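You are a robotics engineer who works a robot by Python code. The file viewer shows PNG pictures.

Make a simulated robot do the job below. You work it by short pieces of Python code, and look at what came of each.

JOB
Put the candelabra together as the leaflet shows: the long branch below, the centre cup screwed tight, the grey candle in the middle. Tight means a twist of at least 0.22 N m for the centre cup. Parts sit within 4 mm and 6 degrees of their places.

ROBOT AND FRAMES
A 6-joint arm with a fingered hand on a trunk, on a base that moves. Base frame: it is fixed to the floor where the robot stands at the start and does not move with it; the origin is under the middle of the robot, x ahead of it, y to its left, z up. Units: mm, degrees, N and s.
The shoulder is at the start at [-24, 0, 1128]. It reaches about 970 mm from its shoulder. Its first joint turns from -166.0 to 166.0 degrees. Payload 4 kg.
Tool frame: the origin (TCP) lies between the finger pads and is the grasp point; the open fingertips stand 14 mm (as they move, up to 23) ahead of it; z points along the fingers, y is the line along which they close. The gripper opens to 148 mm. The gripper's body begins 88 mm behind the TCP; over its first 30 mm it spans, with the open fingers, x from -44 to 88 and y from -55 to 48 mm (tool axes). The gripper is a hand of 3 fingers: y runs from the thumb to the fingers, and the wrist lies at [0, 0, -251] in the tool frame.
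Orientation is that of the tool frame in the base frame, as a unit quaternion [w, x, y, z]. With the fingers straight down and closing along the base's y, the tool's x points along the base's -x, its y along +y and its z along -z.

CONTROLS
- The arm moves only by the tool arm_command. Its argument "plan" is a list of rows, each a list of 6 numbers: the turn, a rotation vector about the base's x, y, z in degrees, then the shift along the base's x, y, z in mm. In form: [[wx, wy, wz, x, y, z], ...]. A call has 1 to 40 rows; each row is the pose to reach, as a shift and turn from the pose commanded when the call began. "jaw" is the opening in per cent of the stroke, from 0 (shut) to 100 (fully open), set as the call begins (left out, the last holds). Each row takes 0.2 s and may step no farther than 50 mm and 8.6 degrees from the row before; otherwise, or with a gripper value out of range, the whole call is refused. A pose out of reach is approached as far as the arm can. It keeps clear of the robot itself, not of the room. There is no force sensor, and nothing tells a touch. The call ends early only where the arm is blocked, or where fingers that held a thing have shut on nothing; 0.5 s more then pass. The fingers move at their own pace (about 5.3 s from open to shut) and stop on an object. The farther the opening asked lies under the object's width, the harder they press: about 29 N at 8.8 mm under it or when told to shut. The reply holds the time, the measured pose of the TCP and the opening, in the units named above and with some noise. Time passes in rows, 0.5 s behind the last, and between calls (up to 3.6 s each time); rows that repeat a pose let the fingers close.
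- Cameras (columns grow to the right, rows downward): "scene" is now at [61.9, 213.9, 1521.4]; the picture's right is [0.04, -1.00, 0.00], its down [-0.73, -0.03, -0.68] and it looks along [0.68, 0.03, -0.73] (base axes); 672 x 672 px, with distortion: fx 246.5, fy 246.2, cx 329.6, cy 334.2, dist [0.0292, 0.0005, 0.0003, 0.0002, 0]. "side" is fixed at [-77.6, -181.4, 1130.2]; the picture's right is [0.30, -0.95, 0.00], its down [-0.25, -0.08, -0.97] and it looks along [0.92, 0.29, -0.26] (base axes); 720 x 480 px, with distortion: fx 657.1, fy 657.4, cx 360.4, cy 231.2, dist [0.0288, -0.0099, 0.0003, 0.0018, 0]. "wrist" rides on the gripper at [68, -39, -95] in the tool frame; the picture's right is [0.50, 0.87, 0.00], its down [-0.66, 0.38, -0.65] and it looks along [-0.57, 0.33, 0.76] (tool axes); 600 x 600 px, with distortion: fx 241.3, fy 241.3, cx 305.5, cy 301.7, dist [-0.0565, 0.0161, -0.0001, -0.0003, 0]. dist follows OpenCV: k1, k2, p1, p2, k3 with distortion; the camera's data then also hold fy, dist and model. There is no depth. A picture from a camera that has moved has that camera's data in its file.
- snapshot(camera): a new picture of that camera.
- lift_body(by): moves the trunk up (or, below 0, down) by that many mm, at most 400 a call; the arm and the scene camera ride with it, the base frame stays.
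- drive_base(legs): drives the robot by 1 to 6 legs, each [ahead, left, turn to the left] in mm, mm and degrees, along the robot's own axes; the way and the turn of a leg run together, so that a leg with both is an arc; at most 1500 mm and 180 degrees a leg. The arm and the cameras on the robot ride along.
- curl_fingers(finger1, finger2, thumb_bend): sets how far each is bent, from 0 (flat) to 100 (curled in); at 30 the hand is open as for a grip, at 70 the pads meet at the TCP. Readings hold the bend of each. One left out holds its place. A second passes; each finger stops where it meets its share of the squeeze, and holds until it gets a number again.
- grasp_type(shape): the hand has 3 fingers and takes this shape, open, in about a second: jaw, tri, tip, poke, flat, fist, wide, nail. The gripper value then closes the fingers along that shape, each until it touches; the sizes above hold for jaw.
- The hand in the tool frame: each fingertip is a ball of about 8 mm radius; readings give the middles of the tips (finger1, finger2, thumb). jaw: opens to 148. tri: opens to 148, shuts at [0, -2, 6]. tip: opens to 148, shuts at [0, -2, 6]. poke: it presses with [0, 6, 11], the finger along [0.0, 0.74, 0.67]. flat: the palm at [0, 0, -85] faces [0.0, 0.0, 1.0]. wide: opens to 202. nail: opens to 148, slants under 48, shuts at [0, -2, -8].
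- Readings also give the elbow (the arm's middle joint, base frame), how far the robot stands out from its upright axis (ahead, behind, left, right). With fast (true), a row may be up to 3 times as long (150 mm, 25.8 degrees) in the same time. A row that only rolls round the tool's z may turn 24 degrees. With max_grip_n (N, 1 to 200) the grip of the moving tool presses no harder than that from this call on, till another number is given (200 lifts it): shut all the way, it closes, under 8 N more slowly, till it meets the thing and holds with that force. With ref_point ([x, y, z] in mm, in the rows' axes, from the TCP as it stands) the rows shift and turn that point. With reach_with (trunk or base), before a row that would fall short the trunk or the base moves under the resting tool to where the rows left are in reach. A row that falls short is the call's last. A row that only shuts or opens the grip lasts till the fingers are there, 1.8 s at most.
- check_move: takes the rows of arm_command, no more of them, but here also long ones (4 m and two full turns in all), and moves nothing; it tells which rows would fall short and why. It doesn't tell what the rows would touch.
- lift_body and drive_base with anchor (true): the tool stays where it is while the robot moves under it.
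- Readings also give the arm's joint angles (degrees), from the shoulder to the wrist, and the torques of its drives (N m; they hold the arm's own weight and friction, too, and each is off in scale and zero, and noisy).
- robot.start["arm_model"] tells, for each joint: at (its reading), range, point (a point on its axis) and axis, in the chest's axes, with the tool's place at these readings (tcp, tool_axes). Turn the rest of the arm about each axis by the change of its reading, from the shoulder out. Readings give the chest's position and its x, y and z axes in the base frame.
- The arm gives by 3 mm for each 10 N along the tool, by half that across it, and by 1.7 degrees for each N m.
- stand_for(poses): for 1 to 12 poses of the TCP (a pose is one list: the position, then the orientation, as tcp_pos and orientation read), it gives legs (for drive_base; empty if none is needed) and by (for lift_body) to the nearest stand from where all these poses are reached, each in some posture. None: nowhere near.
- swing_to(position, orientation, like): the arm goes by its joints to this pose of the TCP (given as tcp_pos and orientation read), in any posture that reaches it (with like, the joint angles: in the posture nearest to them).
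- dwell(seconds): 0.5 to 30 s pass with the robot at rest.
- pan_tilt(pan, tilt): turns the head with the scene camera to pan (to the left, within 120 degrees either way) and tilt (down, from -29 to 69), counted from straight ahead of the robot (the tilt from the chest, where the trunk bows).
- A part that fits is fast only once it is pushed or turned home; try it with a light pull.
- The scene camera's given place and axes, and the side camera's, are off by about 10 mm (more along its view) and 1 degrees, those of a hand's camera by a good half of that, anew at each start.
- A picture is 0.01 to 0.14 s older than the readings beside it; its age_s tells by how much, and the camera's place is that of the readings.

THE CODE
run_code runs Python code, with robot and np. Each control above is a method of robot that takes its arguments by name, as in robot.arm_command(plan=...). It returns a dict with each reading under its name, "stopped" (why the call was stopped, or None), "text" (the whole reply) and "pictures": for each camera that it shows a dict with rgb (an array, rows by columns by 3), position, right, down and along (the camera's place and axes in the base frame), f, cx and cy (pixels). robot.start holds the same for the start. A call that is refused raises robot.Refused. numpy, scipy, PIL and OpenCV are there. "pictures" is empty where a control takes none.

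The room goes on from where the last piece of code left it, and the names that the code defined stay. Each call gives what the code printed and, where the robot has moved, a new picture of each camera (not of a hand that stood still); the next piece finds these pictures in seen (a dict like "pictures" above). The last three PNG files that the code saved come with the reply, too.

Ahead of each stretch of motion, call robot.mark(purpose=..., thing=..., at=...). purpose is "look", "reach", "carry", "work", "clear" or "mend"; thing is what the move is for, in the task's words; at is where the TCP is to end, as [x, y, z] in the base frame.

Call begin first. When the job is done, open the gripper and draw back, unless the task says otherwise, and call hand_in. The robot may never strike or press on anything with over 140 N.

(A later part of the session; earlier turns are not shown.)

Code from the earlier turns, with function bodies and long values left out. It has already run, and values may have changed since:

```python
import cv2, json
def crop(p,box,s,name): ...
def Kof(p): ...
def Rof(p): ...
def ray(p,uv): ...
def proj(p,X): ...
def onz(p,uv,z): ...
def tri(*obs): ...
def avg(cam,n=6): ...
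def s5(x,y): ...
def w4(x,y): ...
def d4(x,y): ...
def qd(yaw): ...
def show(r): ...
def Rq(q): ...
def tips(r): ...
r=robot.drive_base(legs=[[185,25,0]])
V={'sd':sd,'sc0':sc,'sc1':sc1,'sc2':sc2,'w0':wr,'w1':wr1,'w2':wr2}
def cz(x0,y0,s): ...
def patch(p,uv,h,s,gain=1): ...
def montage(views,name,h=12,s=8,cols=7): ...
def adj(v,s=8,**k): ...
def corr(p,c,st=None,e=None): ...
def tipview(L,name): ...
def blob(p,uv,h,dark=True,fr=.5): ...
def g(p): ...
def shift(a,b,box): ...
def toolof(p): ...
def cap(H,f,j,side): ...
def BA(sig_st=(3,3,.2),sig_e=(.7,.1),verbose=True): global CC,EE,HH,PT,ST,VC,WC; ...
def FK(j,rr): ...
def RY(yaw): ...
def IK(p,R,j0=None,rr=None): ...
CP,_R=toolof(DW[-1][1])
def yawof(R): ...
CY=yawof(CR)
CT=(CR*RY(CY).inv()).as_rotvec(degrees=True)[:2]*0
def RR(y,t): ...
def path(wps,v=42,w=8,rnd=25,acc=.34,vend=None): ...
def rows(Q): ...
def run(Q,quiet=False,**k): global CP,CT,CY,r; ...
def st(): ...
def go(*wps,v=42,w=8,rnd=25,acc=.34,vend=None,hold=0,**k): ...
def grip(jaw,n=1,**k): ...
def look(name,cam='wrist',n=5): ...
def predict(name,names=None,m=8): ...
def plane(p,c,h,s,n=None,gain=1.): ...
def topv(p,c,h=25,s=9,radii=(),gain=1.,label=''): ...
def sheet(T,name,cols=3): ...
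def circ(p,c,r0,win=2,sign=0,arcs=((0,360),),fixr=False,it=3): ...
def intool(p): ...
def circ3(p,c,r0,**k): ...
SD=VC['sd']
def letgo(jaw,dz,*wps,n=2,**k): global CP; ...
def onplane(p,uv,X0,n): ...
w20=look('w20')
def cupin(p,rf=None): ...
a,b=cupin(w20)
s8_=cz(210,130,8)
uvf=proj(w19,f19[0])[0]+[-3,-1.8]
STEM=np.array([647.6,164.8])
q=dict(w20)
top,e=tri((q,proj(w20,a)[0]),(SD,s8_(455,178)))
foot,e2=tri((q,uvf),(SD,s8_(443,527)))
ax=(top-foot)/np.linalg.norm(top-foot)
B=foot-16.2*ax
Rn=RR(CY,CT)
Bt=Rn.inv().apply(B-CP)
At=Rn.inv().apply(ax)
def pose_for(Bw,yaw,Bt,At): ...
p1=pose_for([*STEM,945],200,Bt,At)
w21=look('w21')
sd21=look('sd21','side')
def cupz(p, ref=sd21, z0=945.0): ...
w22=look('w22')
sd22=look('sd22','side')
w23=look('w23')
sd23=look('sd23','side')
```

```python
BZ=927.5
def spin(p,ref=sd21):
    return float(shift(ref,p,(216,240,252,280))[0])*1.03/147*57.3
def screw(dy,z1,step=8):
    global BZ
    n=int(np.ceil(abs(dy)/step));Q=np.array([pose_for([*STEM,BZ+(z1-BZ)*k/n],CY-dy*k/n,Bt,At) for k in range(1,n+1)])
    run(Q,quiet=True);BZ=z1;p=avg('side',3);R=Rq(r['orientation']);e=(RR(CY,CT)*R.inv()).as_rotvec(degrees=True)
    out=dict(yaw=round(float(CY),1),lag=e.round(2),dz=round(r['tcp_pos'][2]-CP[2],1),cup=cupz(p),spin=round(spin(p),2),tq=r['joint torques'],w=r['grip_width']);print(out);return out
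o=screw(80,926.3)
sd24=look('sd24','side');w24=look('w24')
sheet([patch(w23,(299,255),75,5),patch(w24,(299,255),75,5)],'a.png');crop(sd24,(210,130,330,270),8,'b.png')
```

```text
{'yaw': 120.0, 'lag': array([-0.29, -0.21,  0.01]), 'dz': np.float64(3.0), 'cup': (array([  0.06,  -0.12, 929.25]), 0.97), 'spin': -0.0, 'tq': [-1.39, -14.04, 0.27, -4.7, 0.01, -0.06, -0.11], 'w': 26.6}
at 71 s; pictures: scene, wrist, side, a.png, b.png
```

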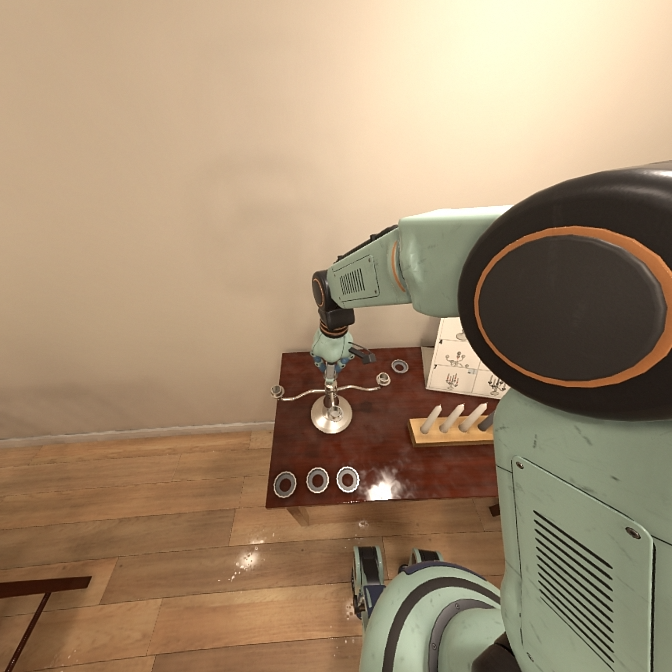

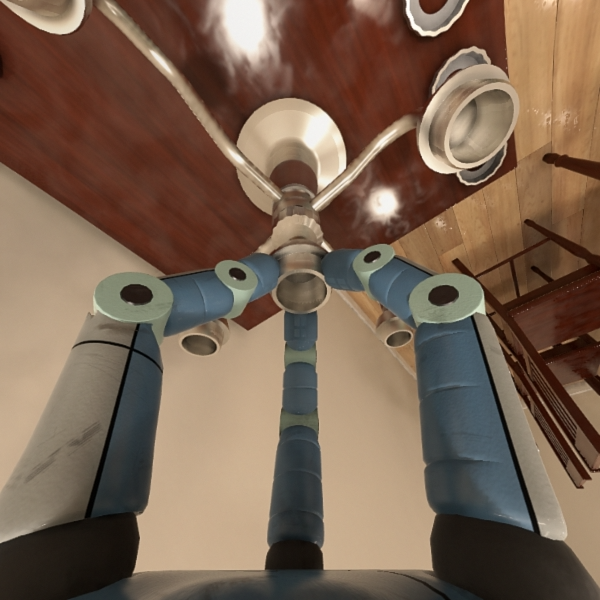

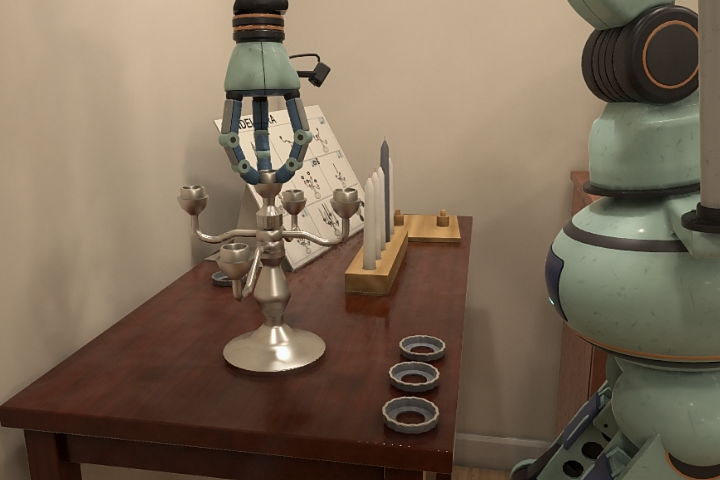

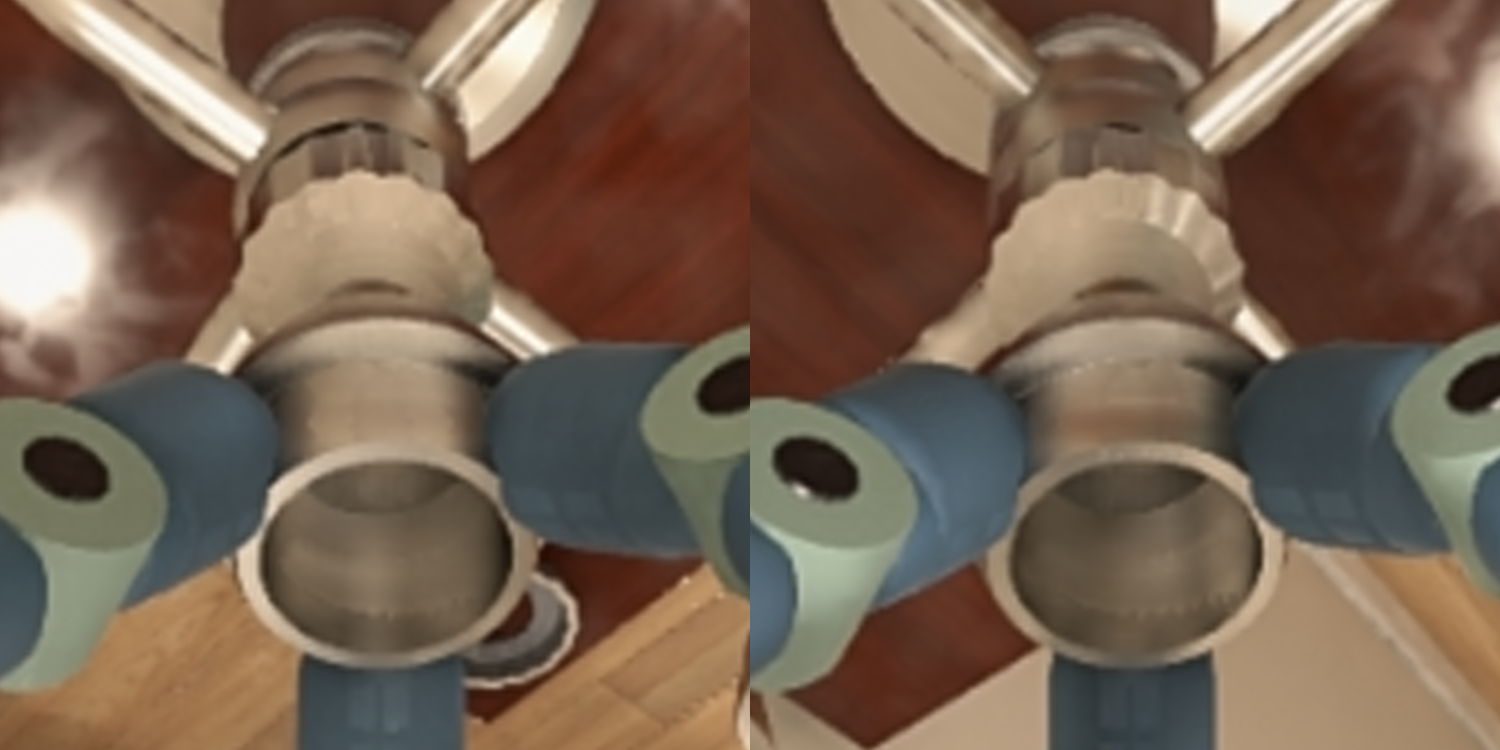

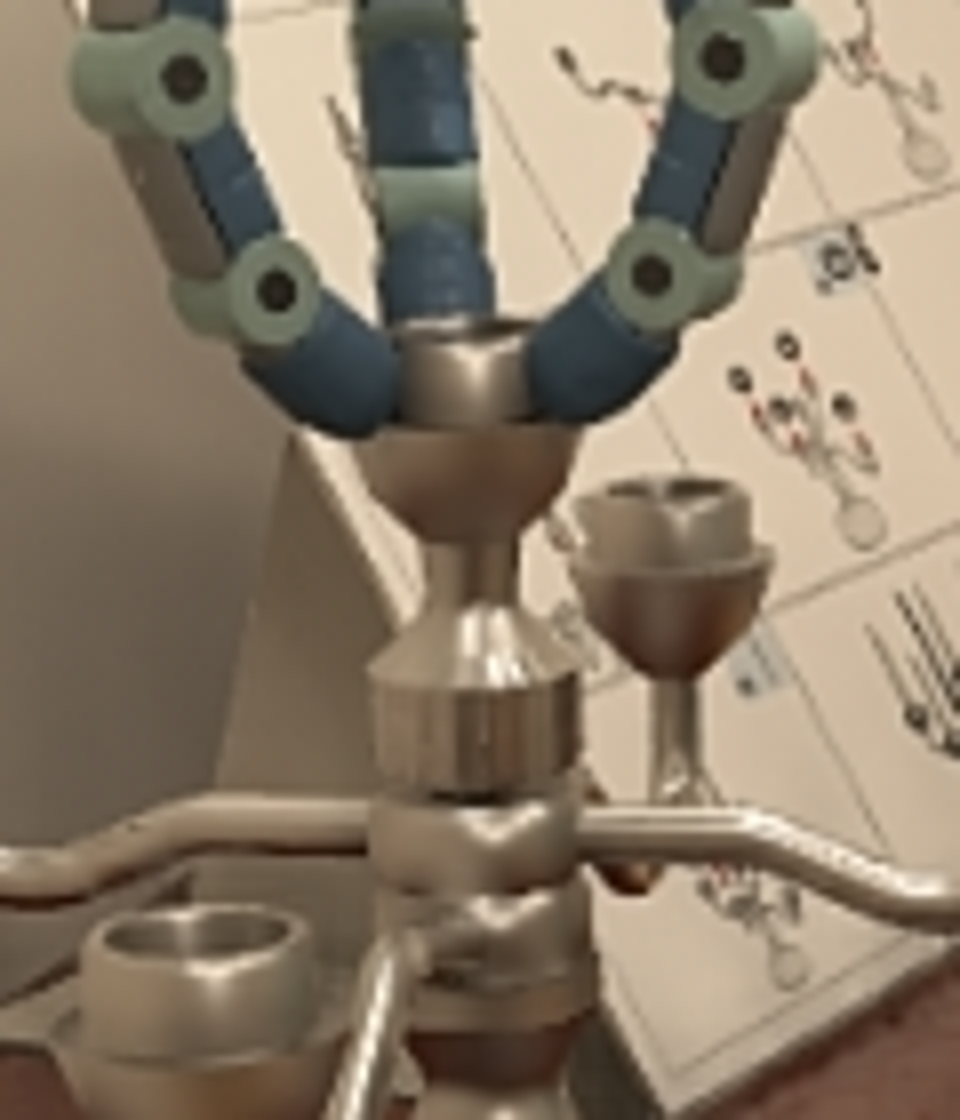

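```python
for dy in (96,80,76):
    o=screw(dy,BZ-dy/360*1.25)
    if o['tq'][6]>0.02 or abs(o['spin'])>.6 or r['stopped']:break
st()
sd25=look('sd25','side');w25=look('w25')
sheet([patch(w24,(299,255),75,5),patch(w25,(299,255),75,5)],'a.png');sheet([patch(x,(270,222),20,12) for x in (sd23,sd24,sd25)],'b.png')
```

```text
{'yaw': 24.0, 'lag': array([-0.12,  0.05, -0.37]), 'dz': np.float64(3.0), 'cup': (array([  0.12,  -0.25, 928.93]), 0.98), 'spin': -0.01, 'tq': [-0.57, -13.21, 0.7, -3.84, -0.16, 0.17, -0.11], 'w': 26.6}
{'yaw': -56.0, 'lag': array([0.17, 0.16, 0.11]), 'dz': np.float64(2.6), 'cup': (array([  0.05,  -0.11, 928.78]), 0.97), 'spin': -0.02, 'tq': [-0.32, -13.24, 0.46, -5.08, -0.42, -0.38, -0.14], 'w': 26.6}
{'yaw': -132.0, 'lag': array([ 0.12, -0.19, -0.05]), 'dz': np.float64(3.3), 'cup': (array([  0.11,  -0.24, 928.62]), 0.96), 'spin': -0.0, 'tq': [-0.31, -14.7, 0.43, -3.59, -0.14, 0.64, -0.05], 'w': 26.6}
t 78.0 cmd [646.05 164.03 995.79] -132.0 read [646.8, 163.3, 999.1] cam [645.57 164.51 998.06] yaw -131.88 tilt [ 3.31 -2.15] 
   w 26.6 [[17.3, 11.0, 5.6], [-15.0, 10.0, 5.9], [0.3, -18.5, 4.1]] J [-29.6, 22.4, 0.0, 100.1, -6.5, 54.8, 167.6] 
   tq [-0.31, -14.7, 0.43, -3.59, -0.14, 0.64, -0.05] chest [891.2, -291.6, 1132.3]
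at 78 s; pictures: scene, wrist, side, a.png, b.png
```

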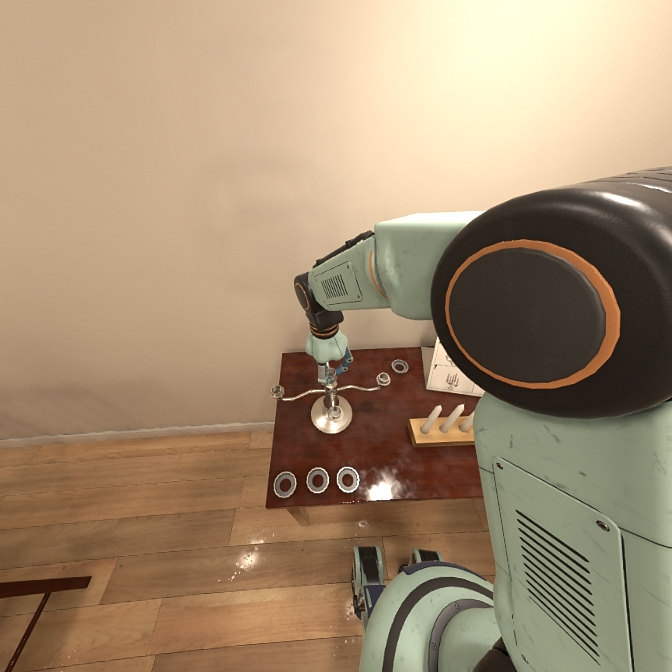

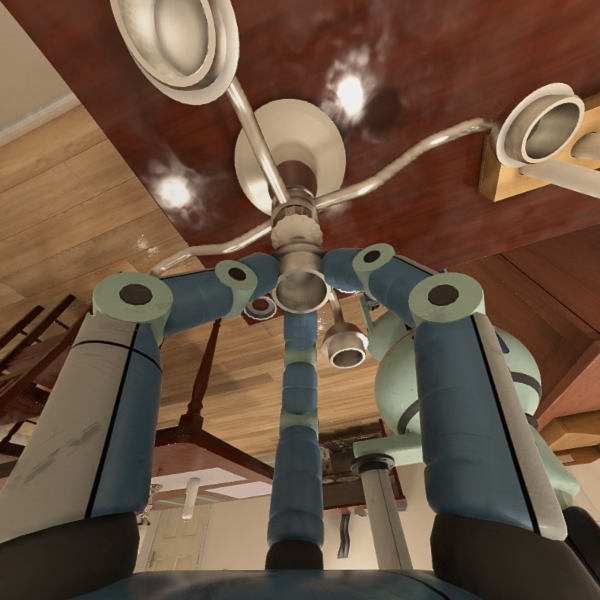

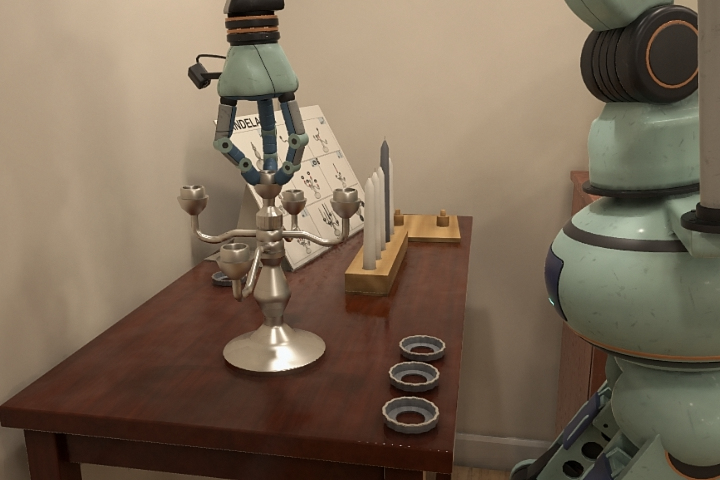

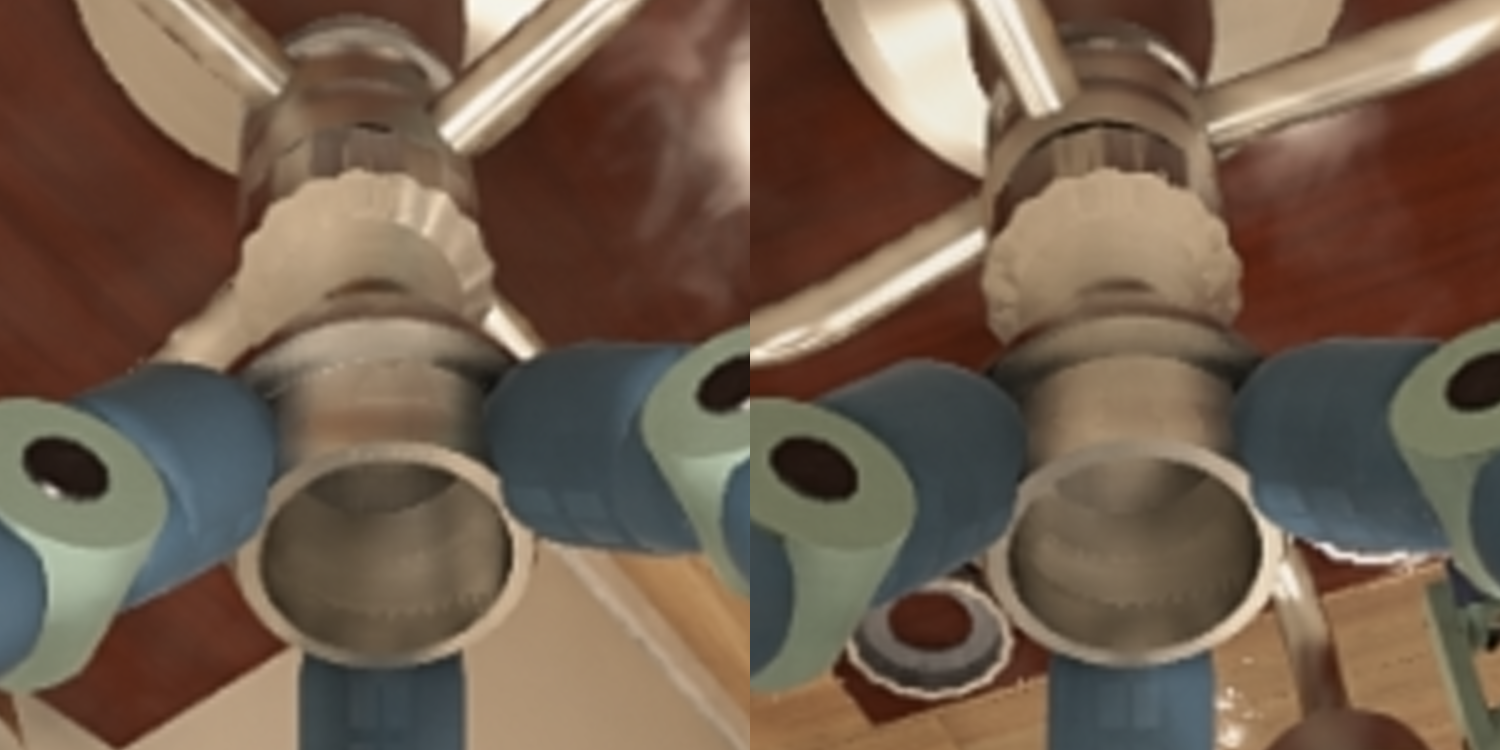

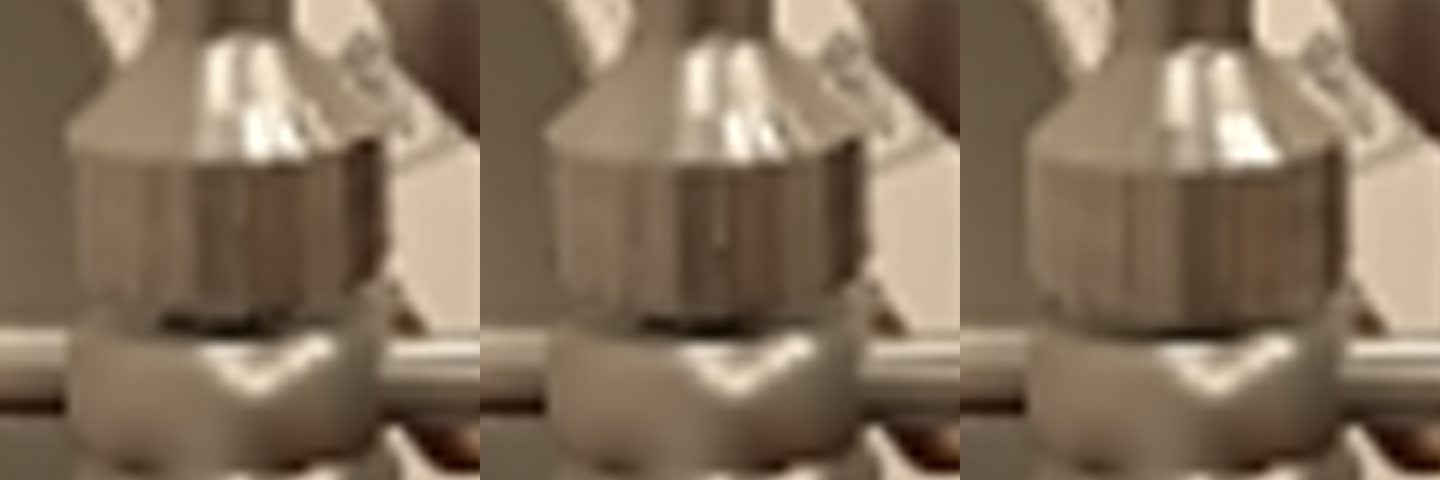

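```python
def roll(y1,step=22,P=None,y0=None):
    y0=CY if y0 is None else y0;P=CP if P is None else P
    n=int(np.ceil(abs(y1-y0)/step));return np.array([np.r_[P,y0+(y1-y0)*k/n,0,0] for k in range(1,n+1)])
G=np.array([647.4,164.6,999.])
q1=np.r_[CP+[0,0,3],CY,CT]
run(np.vstack([q1,q1,q1,np.r_[G,CY+5,0,0],roll(200,23,G,CY+5)]),jaw=30)
w26=look('w26');print(circ3(w26,G,12,win=2,sign=1),cupz(avg('side',3)))
grip(0,n=2)
w27=look('w27');sd27=look('sd27','side');print(circ3(w27,G,12,win=2,sign=1),cupz(sd27),spin(sd27))
sheet([patch(w26,(299,255),75,5),patch(w27,(299,255),75,5)],'a.png')
```

```text
t 82.1 cmd [647.4 164.6 999. ] 200.0 read [648.6, 164.5, 999.5] cam [646.85 165.68 999.18] yaw -159.84 tilt [0.11 0.03] 
   w 46.7 [[25.4, 14.8, 6.1], [-25.8, 15.2, 6.8], [-0.8, -30.6, 5.2]] J [-28.5, 20.2, 0.0, 103.4, -4.7, 50.0, -166.5] 
   tq [-0.85, -16.23, 0.65, -5.76, -0.08, -0.19, -0.09] chest [891.3, -291.6, 1132.3]
(array([646.33, 165.35, 996.98]), 1.0) (array([  0.11,  -0.24, 928.62]), 0.96)
t 83.9 cmd [647.4 164.6 999. ] 200.0 read [648.9, 164.2, 999.4] cam [647.62 165.07 999.19] yaw -160.15 tilt [ 0.17 -0.32] 
   w 26.2 [[17.4, 9.7, 5.4], [-16.7, 10.1, 6.4], [0.1, -18.5, 4.3]] J [-28.5, 20.4, 0.0, 103.2, -4.6, 50.4, -166.3] 
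   tq [-1.17, -16.2, 0.66, -6.56, 0.01, -0.43, -0.13] chest [891.4, -291.6, 1132.3]
(array([646.79, 165.08, 997.22]), 0.97) (array([  0.11,  -0.23, 928.46]), 0.96) -0.0039948365008268425
at 84 s; pictures: scene, wrist, side, a.png
```

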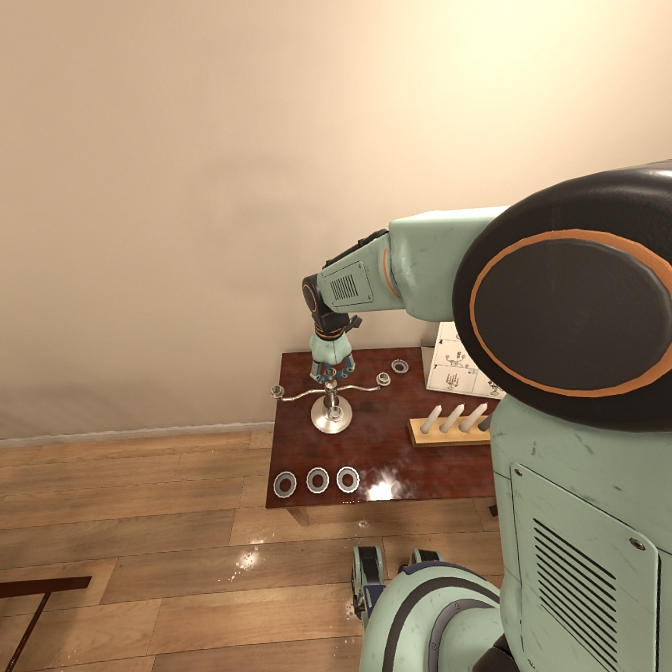

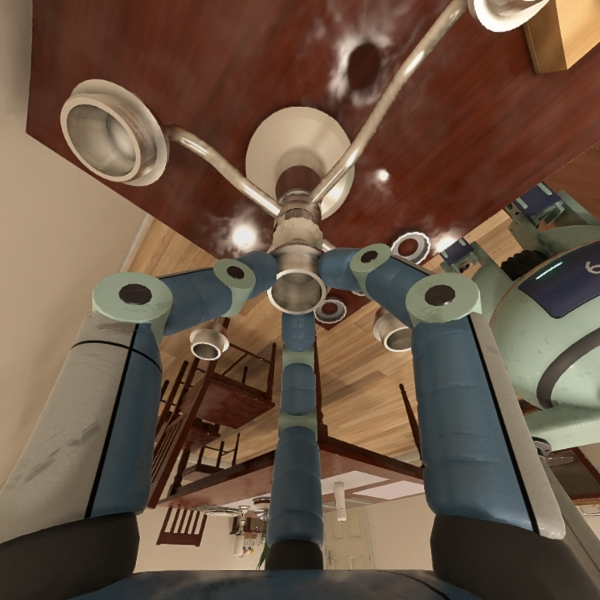

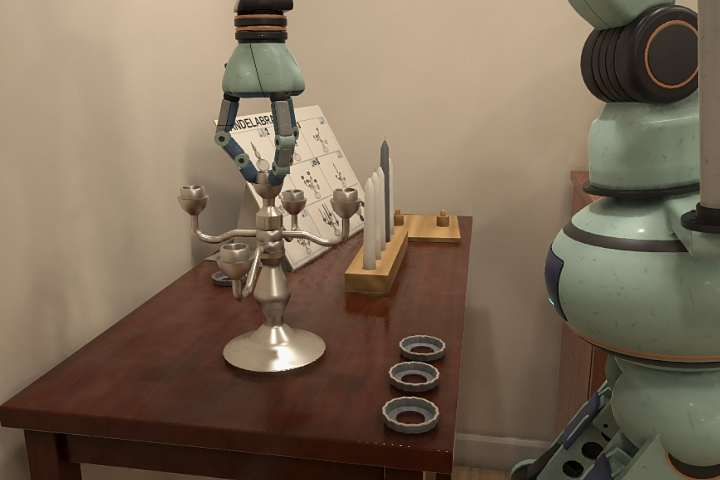

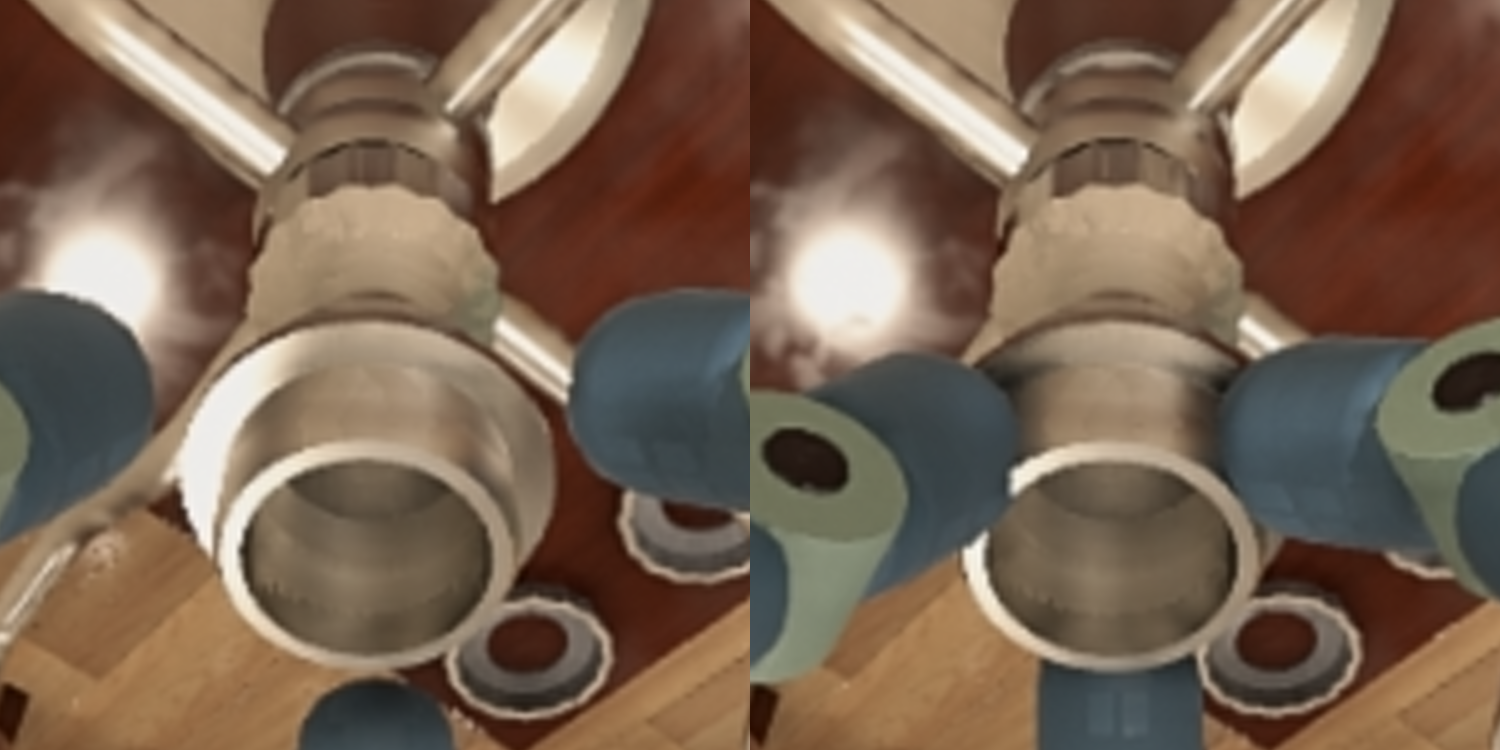

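```python
STEM=np.array([647.4,164.6])+[-.4,-.1]
At=np.array([0,0,-1.]);Bt=RY(200).inv().apply([-.7,-.1,928.5-999]);BZ=928.5
o=screw(56,924.8)
while CY>-125 and not(o['tq'][6]>0.02 or abs(o['spin'])>.6 or r['stopped']):
    dy=min(46,CY+132);o=screw(dy,BZ-dy/360*1.)
st()
sd28=look('sd28','side');w28=look('w28')
sheet([patch(w27,(299,255),75,5),patch(w28,(299,255),75,5)],'a.png');sheet([patch(x,(270,222),20,12) for x in (sd23,sd27,sd28)],'b.png')
```

```text
{'yaw': 144.0, 'lag': array([ 0.4 , -0.25,  0.25]), 'dz': np.float64(3.8), 'cup': (array([  0.04,  -0.08, 928.17]), 0.95), 'spin': -0.01, 'tq': [-0.88, -11.53, 0.41, -3.7, -0.24, -0.42, -0.05], 'w': 26.4}
{'yaw': 98.0, 'lag': array([-0.03, -0.73, -0.11]), 'dz': np.float64(3.8), 'cup': (array([  0.1 ,  -0.22, 928.01]), 0.96), 'spin': -0.01, 'tq': [-1.12, -11.57, 0.7, -2.22, -0.02, 0.7, -0.08], 'w': 26.4}
{'yaw': 52.0, 'lag': array([-0.46, -0.35,  0.15]), 'dz': np.float64(3.1), 'cup': (array([  0.03,  -0.07, 927.7 ]), 0.98), 'spin': -0.02, 'tq': [-1.83, -11.14, 0.73, -3.86, 0.18, 0.12, -0.16], 'w': 26.4}
{'yaw': 6.0, 'lag': array([-0.69,  0.08, -0.19]), 'dz': np.float64(3.1), 'cup': (array([  0.04,  -0.07, 927.86]), 0.94), 'spin': -0.03, 'tq': [-1.99, -13.09, 0.53, -4.26, 0.28, -0.33, -0.1], 'w': 26.4}
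{'yaw': -40.0, 'lag': array([-0.5 ,  0.3 , -0.12]), 'dz': np.float64(3.4), 'cup': (array([  0.1,  -0.2, 927.7]), 0.97), 'spin': -0.03, 'tq': [-1.79, -11.34, 0.86, -4.46, 0.5, -0.44, -0.11], 'w': 26.4}
{'yaw': -86.0, 'lag': array([-0.1 ,  0.56,  0.03]), 'dz': np.float64(3.4), 'cup': (array([  0.1 ,  -0.2 , 927.54]), 0.98), 'spin': -0.02, 'tq': [-1.59, -12.74, 0.65, -5.17, 0.15, -0.56, -0.06], 'w': 26.5}
{'yaw': -132.0, 'lag': array([ 0.16,  0.2 , -0.01]), 'dz': np.float64(3.5), 'cup': (array([  0.03,  -0.06, 927.39]), 0.96), 'spin': -0.02, 'tq': [-0.34, -13.73, 0.58, -4.43, 0.03, -0.62, -0.12], 'w': 26.5}
t 95.0 cmd [647.57 164.92 994.53] -132.0 read [647.9, 164.2, 998.0] cam [647.99 164.53 998.29] yaw -132.01 tilt [ 0.23 -0.19] 
   w 26.5 [[17.4, 9.7, 5.4], [-19.2, 9.5, 6.7], [0.1, -18.5, 4.3]] J [-28.5, 20.5, 0.0, 103.3, -4.8, 50.0, 165.6] 
   tq [-0.34, -13.73, 0.58, -4.43, 0.03, -0.62, -0.12] chest [892.2, -292.6, 1132.1]
at 95 s; pictures: scene, wrist, side, a.png, b.png
```

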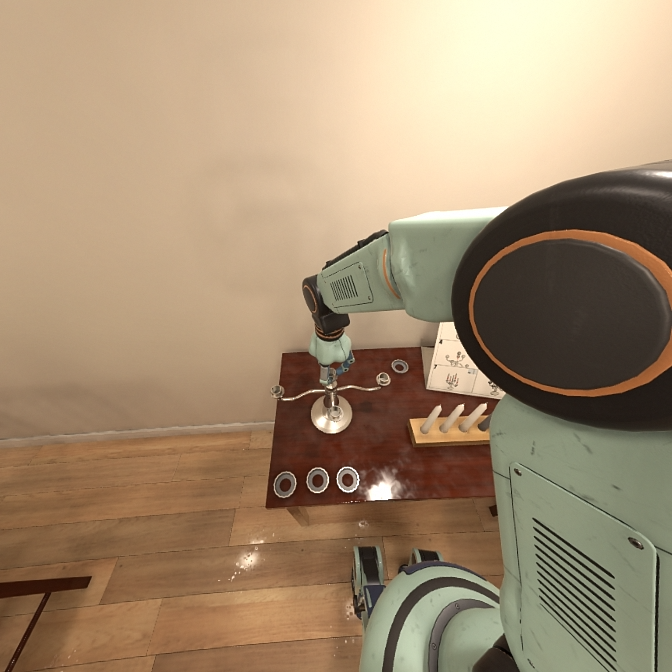

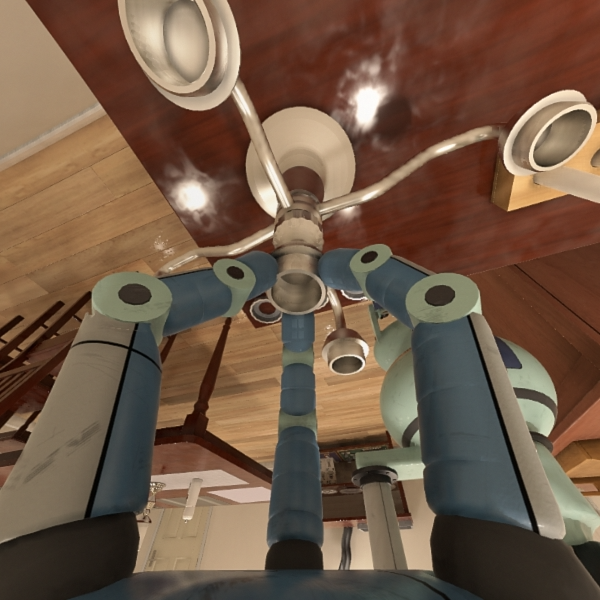

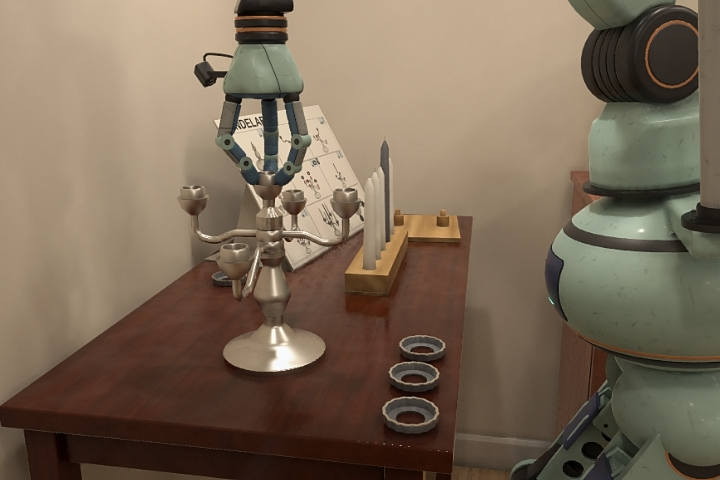

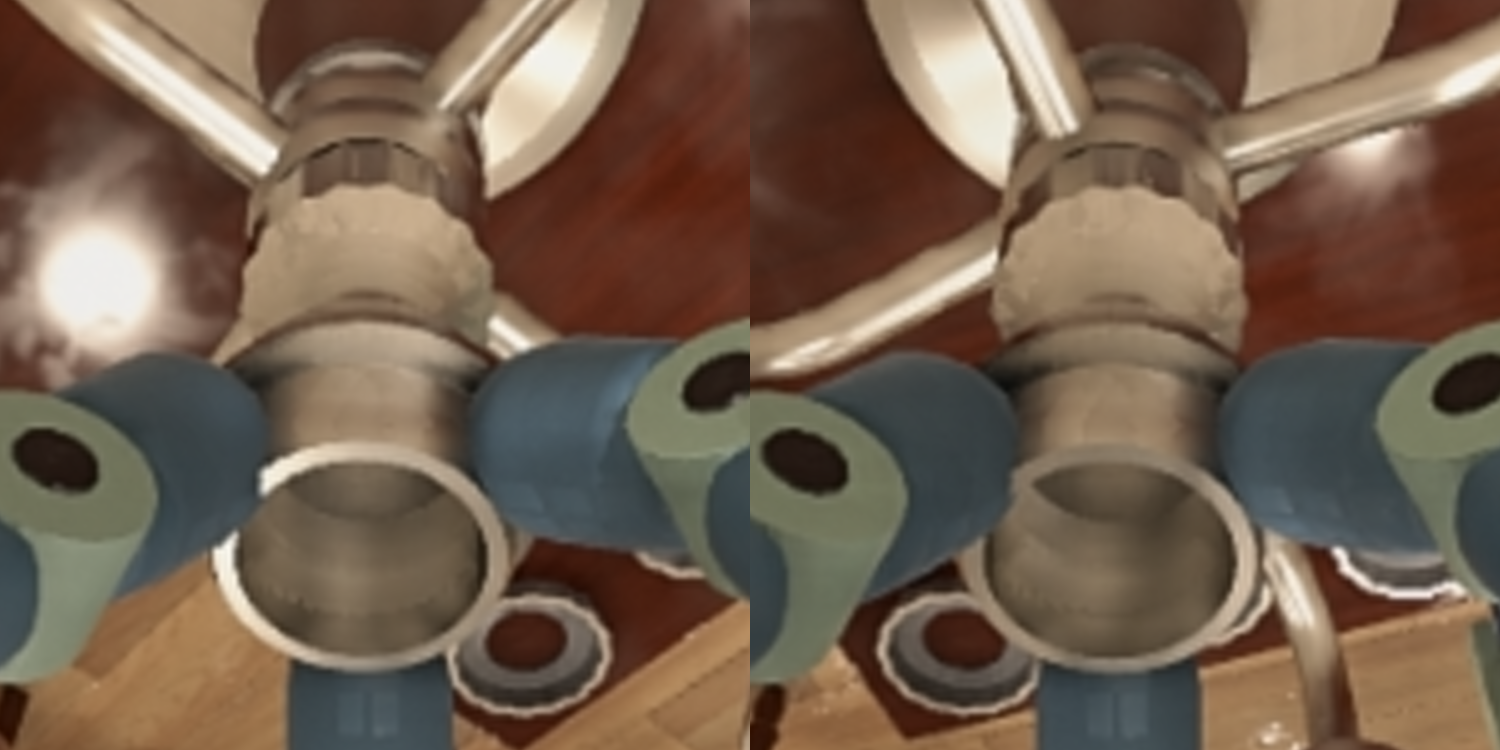

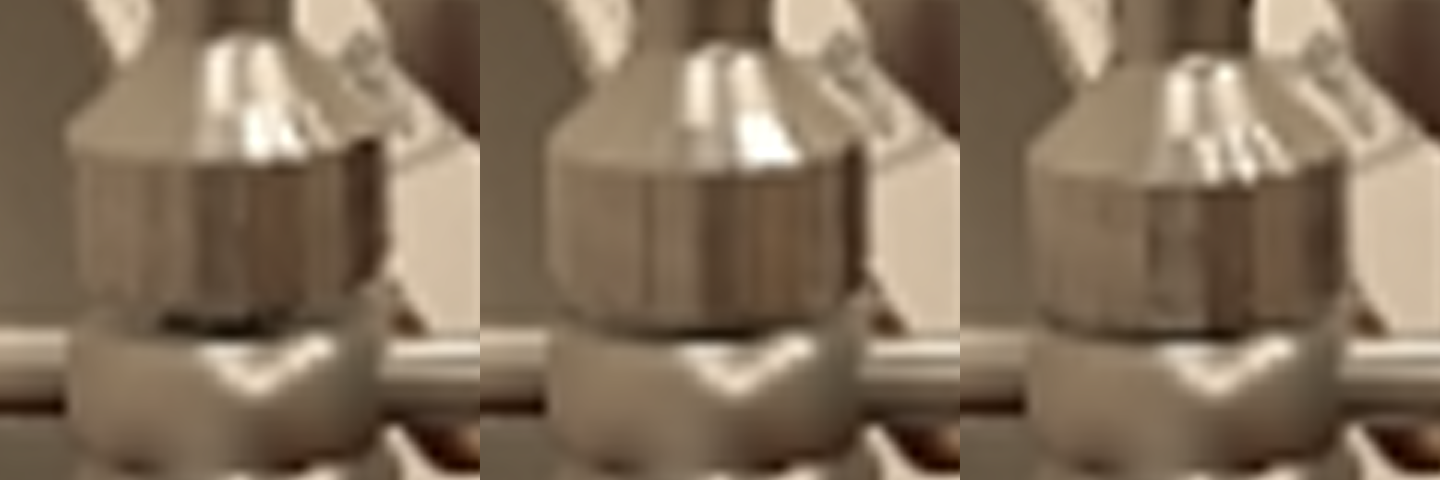

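```python
G=np.array([647.2,164.5,998.])
q1=np.r_[CP+[0,0,3.3],CY,CT]
run(np.vstack([q1,q1,np.r_[G,CY,0,0],roll(144,23,G,CY)]),jaw=30,quiet=True)
grip(0,n=2)
w29=look('w29');a=circ3(w29,G,12,win=2,sign=1)[0];off=a-toolof(V['w29'])[0];print(a,off)
Bt=RY(144).inv().apply([off[0]*.7,off[1]*.7,927.4-998]);STEM=G[:2]+.7*off[:2];BZ=927.4
o=screw(40,922.5)
while CY>-110 and not(o['tq'][6]>0.02 or abs(o['spin'])>.6 or r['stopped']):
    o=screw(24,BZ)
st()
sd30=look('sd30','side');w30=look('w30')
sheet([patch(w29,(299,255),75,5),patch(w30,(299,255),75,5)],'a.png');sheet([patch(x,(270,222),20,12) for x in (sd23,sd28,sd30)],'b.png')
```

```text
t 100.0 cmd [647.2 164.5 998. ] 144.0 read [646.3, 165.1, 996.9] cam [646.99 165.54 998.04] yaw 143.99 tilt [-0.05 -0.18] 
   w 24.7 [[18.5, 10.4, 7.1], [-17.2, 9.8, 5.7], [-0.2, -18.6, 5.0]] J [-28.5, 20.4, 0.0, 103.4, -4.5, 49.8, -110.6] 
   tq [-0.95, -15.9, 0.62, -6.48, -0.09, -0.09, -0.17] chest [892.1, -292.3, 1132.1]
[646.41 165.86 995.68] [-0.58  0.32 -2.36]
{'yaw': 104.0, 'lag': array([-0.21, -0.27,  0.19]), 'dz': np.float64(3.4), 'cup': (array([  0.02,  -0.05, 927.08]), 0.96), 'spin': -0.03, 'tq': [-2.08, -10.51, -0.03, -2.79, 0.04, -0.3, -0.06], 'w': 24.6}
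{'yaw': 80.0, 'lag': array([-0.37, -0.46,  0.14]), 'dz': np.float64(3.3), 'cup': (array([  0.09,  -0.18, 927.07]), 0.94), 'spin': -0.04, 'tq': [-1.89, -10.06, 1.04, -2.85, 0.1, 0.12, -0.03], 'w': 24.6}
{'yaw': 56.0, 'lag': array([-0.45, -0.37,  0.21]), 'dz': np.float64(3.2), 'cup': (array([  0.08,  -0.18, 926.91]), 0.96), 'spin': -0.04, 'tq': [-2.04, -10.37, 0.82, -3.3, 0.24, -0.06, -0.05], 'w': 24.4}
{'yaw': 32.0, 'lag': array([-0.3 , -0.2 ,  0.06]), 'dz': np.float64(3.2), 'cup': (array([  0.08,  -0.17, 926.76]), 0.98), 'spin': -0.03, 'tq': [-2.29, -12.15, 0.58, -3.79, 0.27, -0.23, -0.04], 'w': 24.4}
{'yaw': 8.0, 'lag': array([-0.57, -0.04, -0.02]), 'dz': np.float64(4.3), 'cup': (array([  0.01,  -0.03, 926.61]), 0.97), 'spin': -0.04, 'tq': [-2.09, -11.82, 0.84, -4.28, 0.26, -0.2, -0.11], 'w': 24.4}
{'yaw': -16.0, 'lag': array([-0.65,  0.32, -0.02]), 'dz': np.float64(4.2), 'cup': (array([  0.01,  -0.03, 926.61]), 0.96), 'spin': -0.03, 'tq': [-1.59, -12.27, 0.53, -3.99, 0.4, -0.49, -0.02], 'w': 24.4}
{'yaw': -40.0, 'lag': array([-0.17,  0.55, -0.27]), 'dz': np.float64(4.1), 'cup': (array([  0.08,  -0.17, 926.6 ]), 0.96), 'spin': -0.04, 'tq': [-0.56, -11.99, 0.71, -3.96, 0.03, -0.19, -0.1], 'w': 24.4}
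{'yaw': -64.0, 'lag': array([-0.27,  0.44,  0.01]), 'dz': np.float64(4.0), 'cup': (array([  0.14,  -0.3 , 926.44]), 0.97), 'spin': -0.04, 'tq': [-1.85, -12.01, 0.45, -4.39, 0.34, -0.68, -0.09], 'w': 24.4}
{'yaw': -88.0, 'lag': array([-0.01,  0.49,  0.06]), 'dz': np.float64(3.9), 'cup': (array([  0.08,  -0.16, 926.44]), 0.98), 'spin': -0.02, 'tq': [-0.24, -11.78, 0.23, -4.38, -0.01, -0.38, -0.15], 'w': 24.4}
{'yaw': -112.0, 'lag': array([0.28, 0.61, 0.17]), 'dz': np.float64(3.9), 'cup': (array([  0.07,  -0.16, 926.29]), 0.97), 'spin': -0.03, 'tq': [-1.53, -12.38, 0.74, -4.32, 0.19, -0.86, -0.08], 'w': 24.4}
t 110.5 cmd [646.91 165.17 993.1 ] -112.0 read [647.4, 164.4, 997.0] cam [646.96 166.42 997.62] yaw -112.08 tilt [ 0.61 -0.23] 
   w 24.4 [[17.7, 10.6, 5.7], [-17.6, 10.1, 6.0], [-0.4, -17.5, 5.6]] J [-28.7, 20.8, 0.0, 103.0, -5.1, 50.3, 146.2] 
   tq [-1.53, -12.38, 0.74, -4.32, 0.19, -0.86, -0.08] chest [892.1, -292.2, 1131.8]
at 110 s; pictures: scene, wrist, side, a.png, b.png
```

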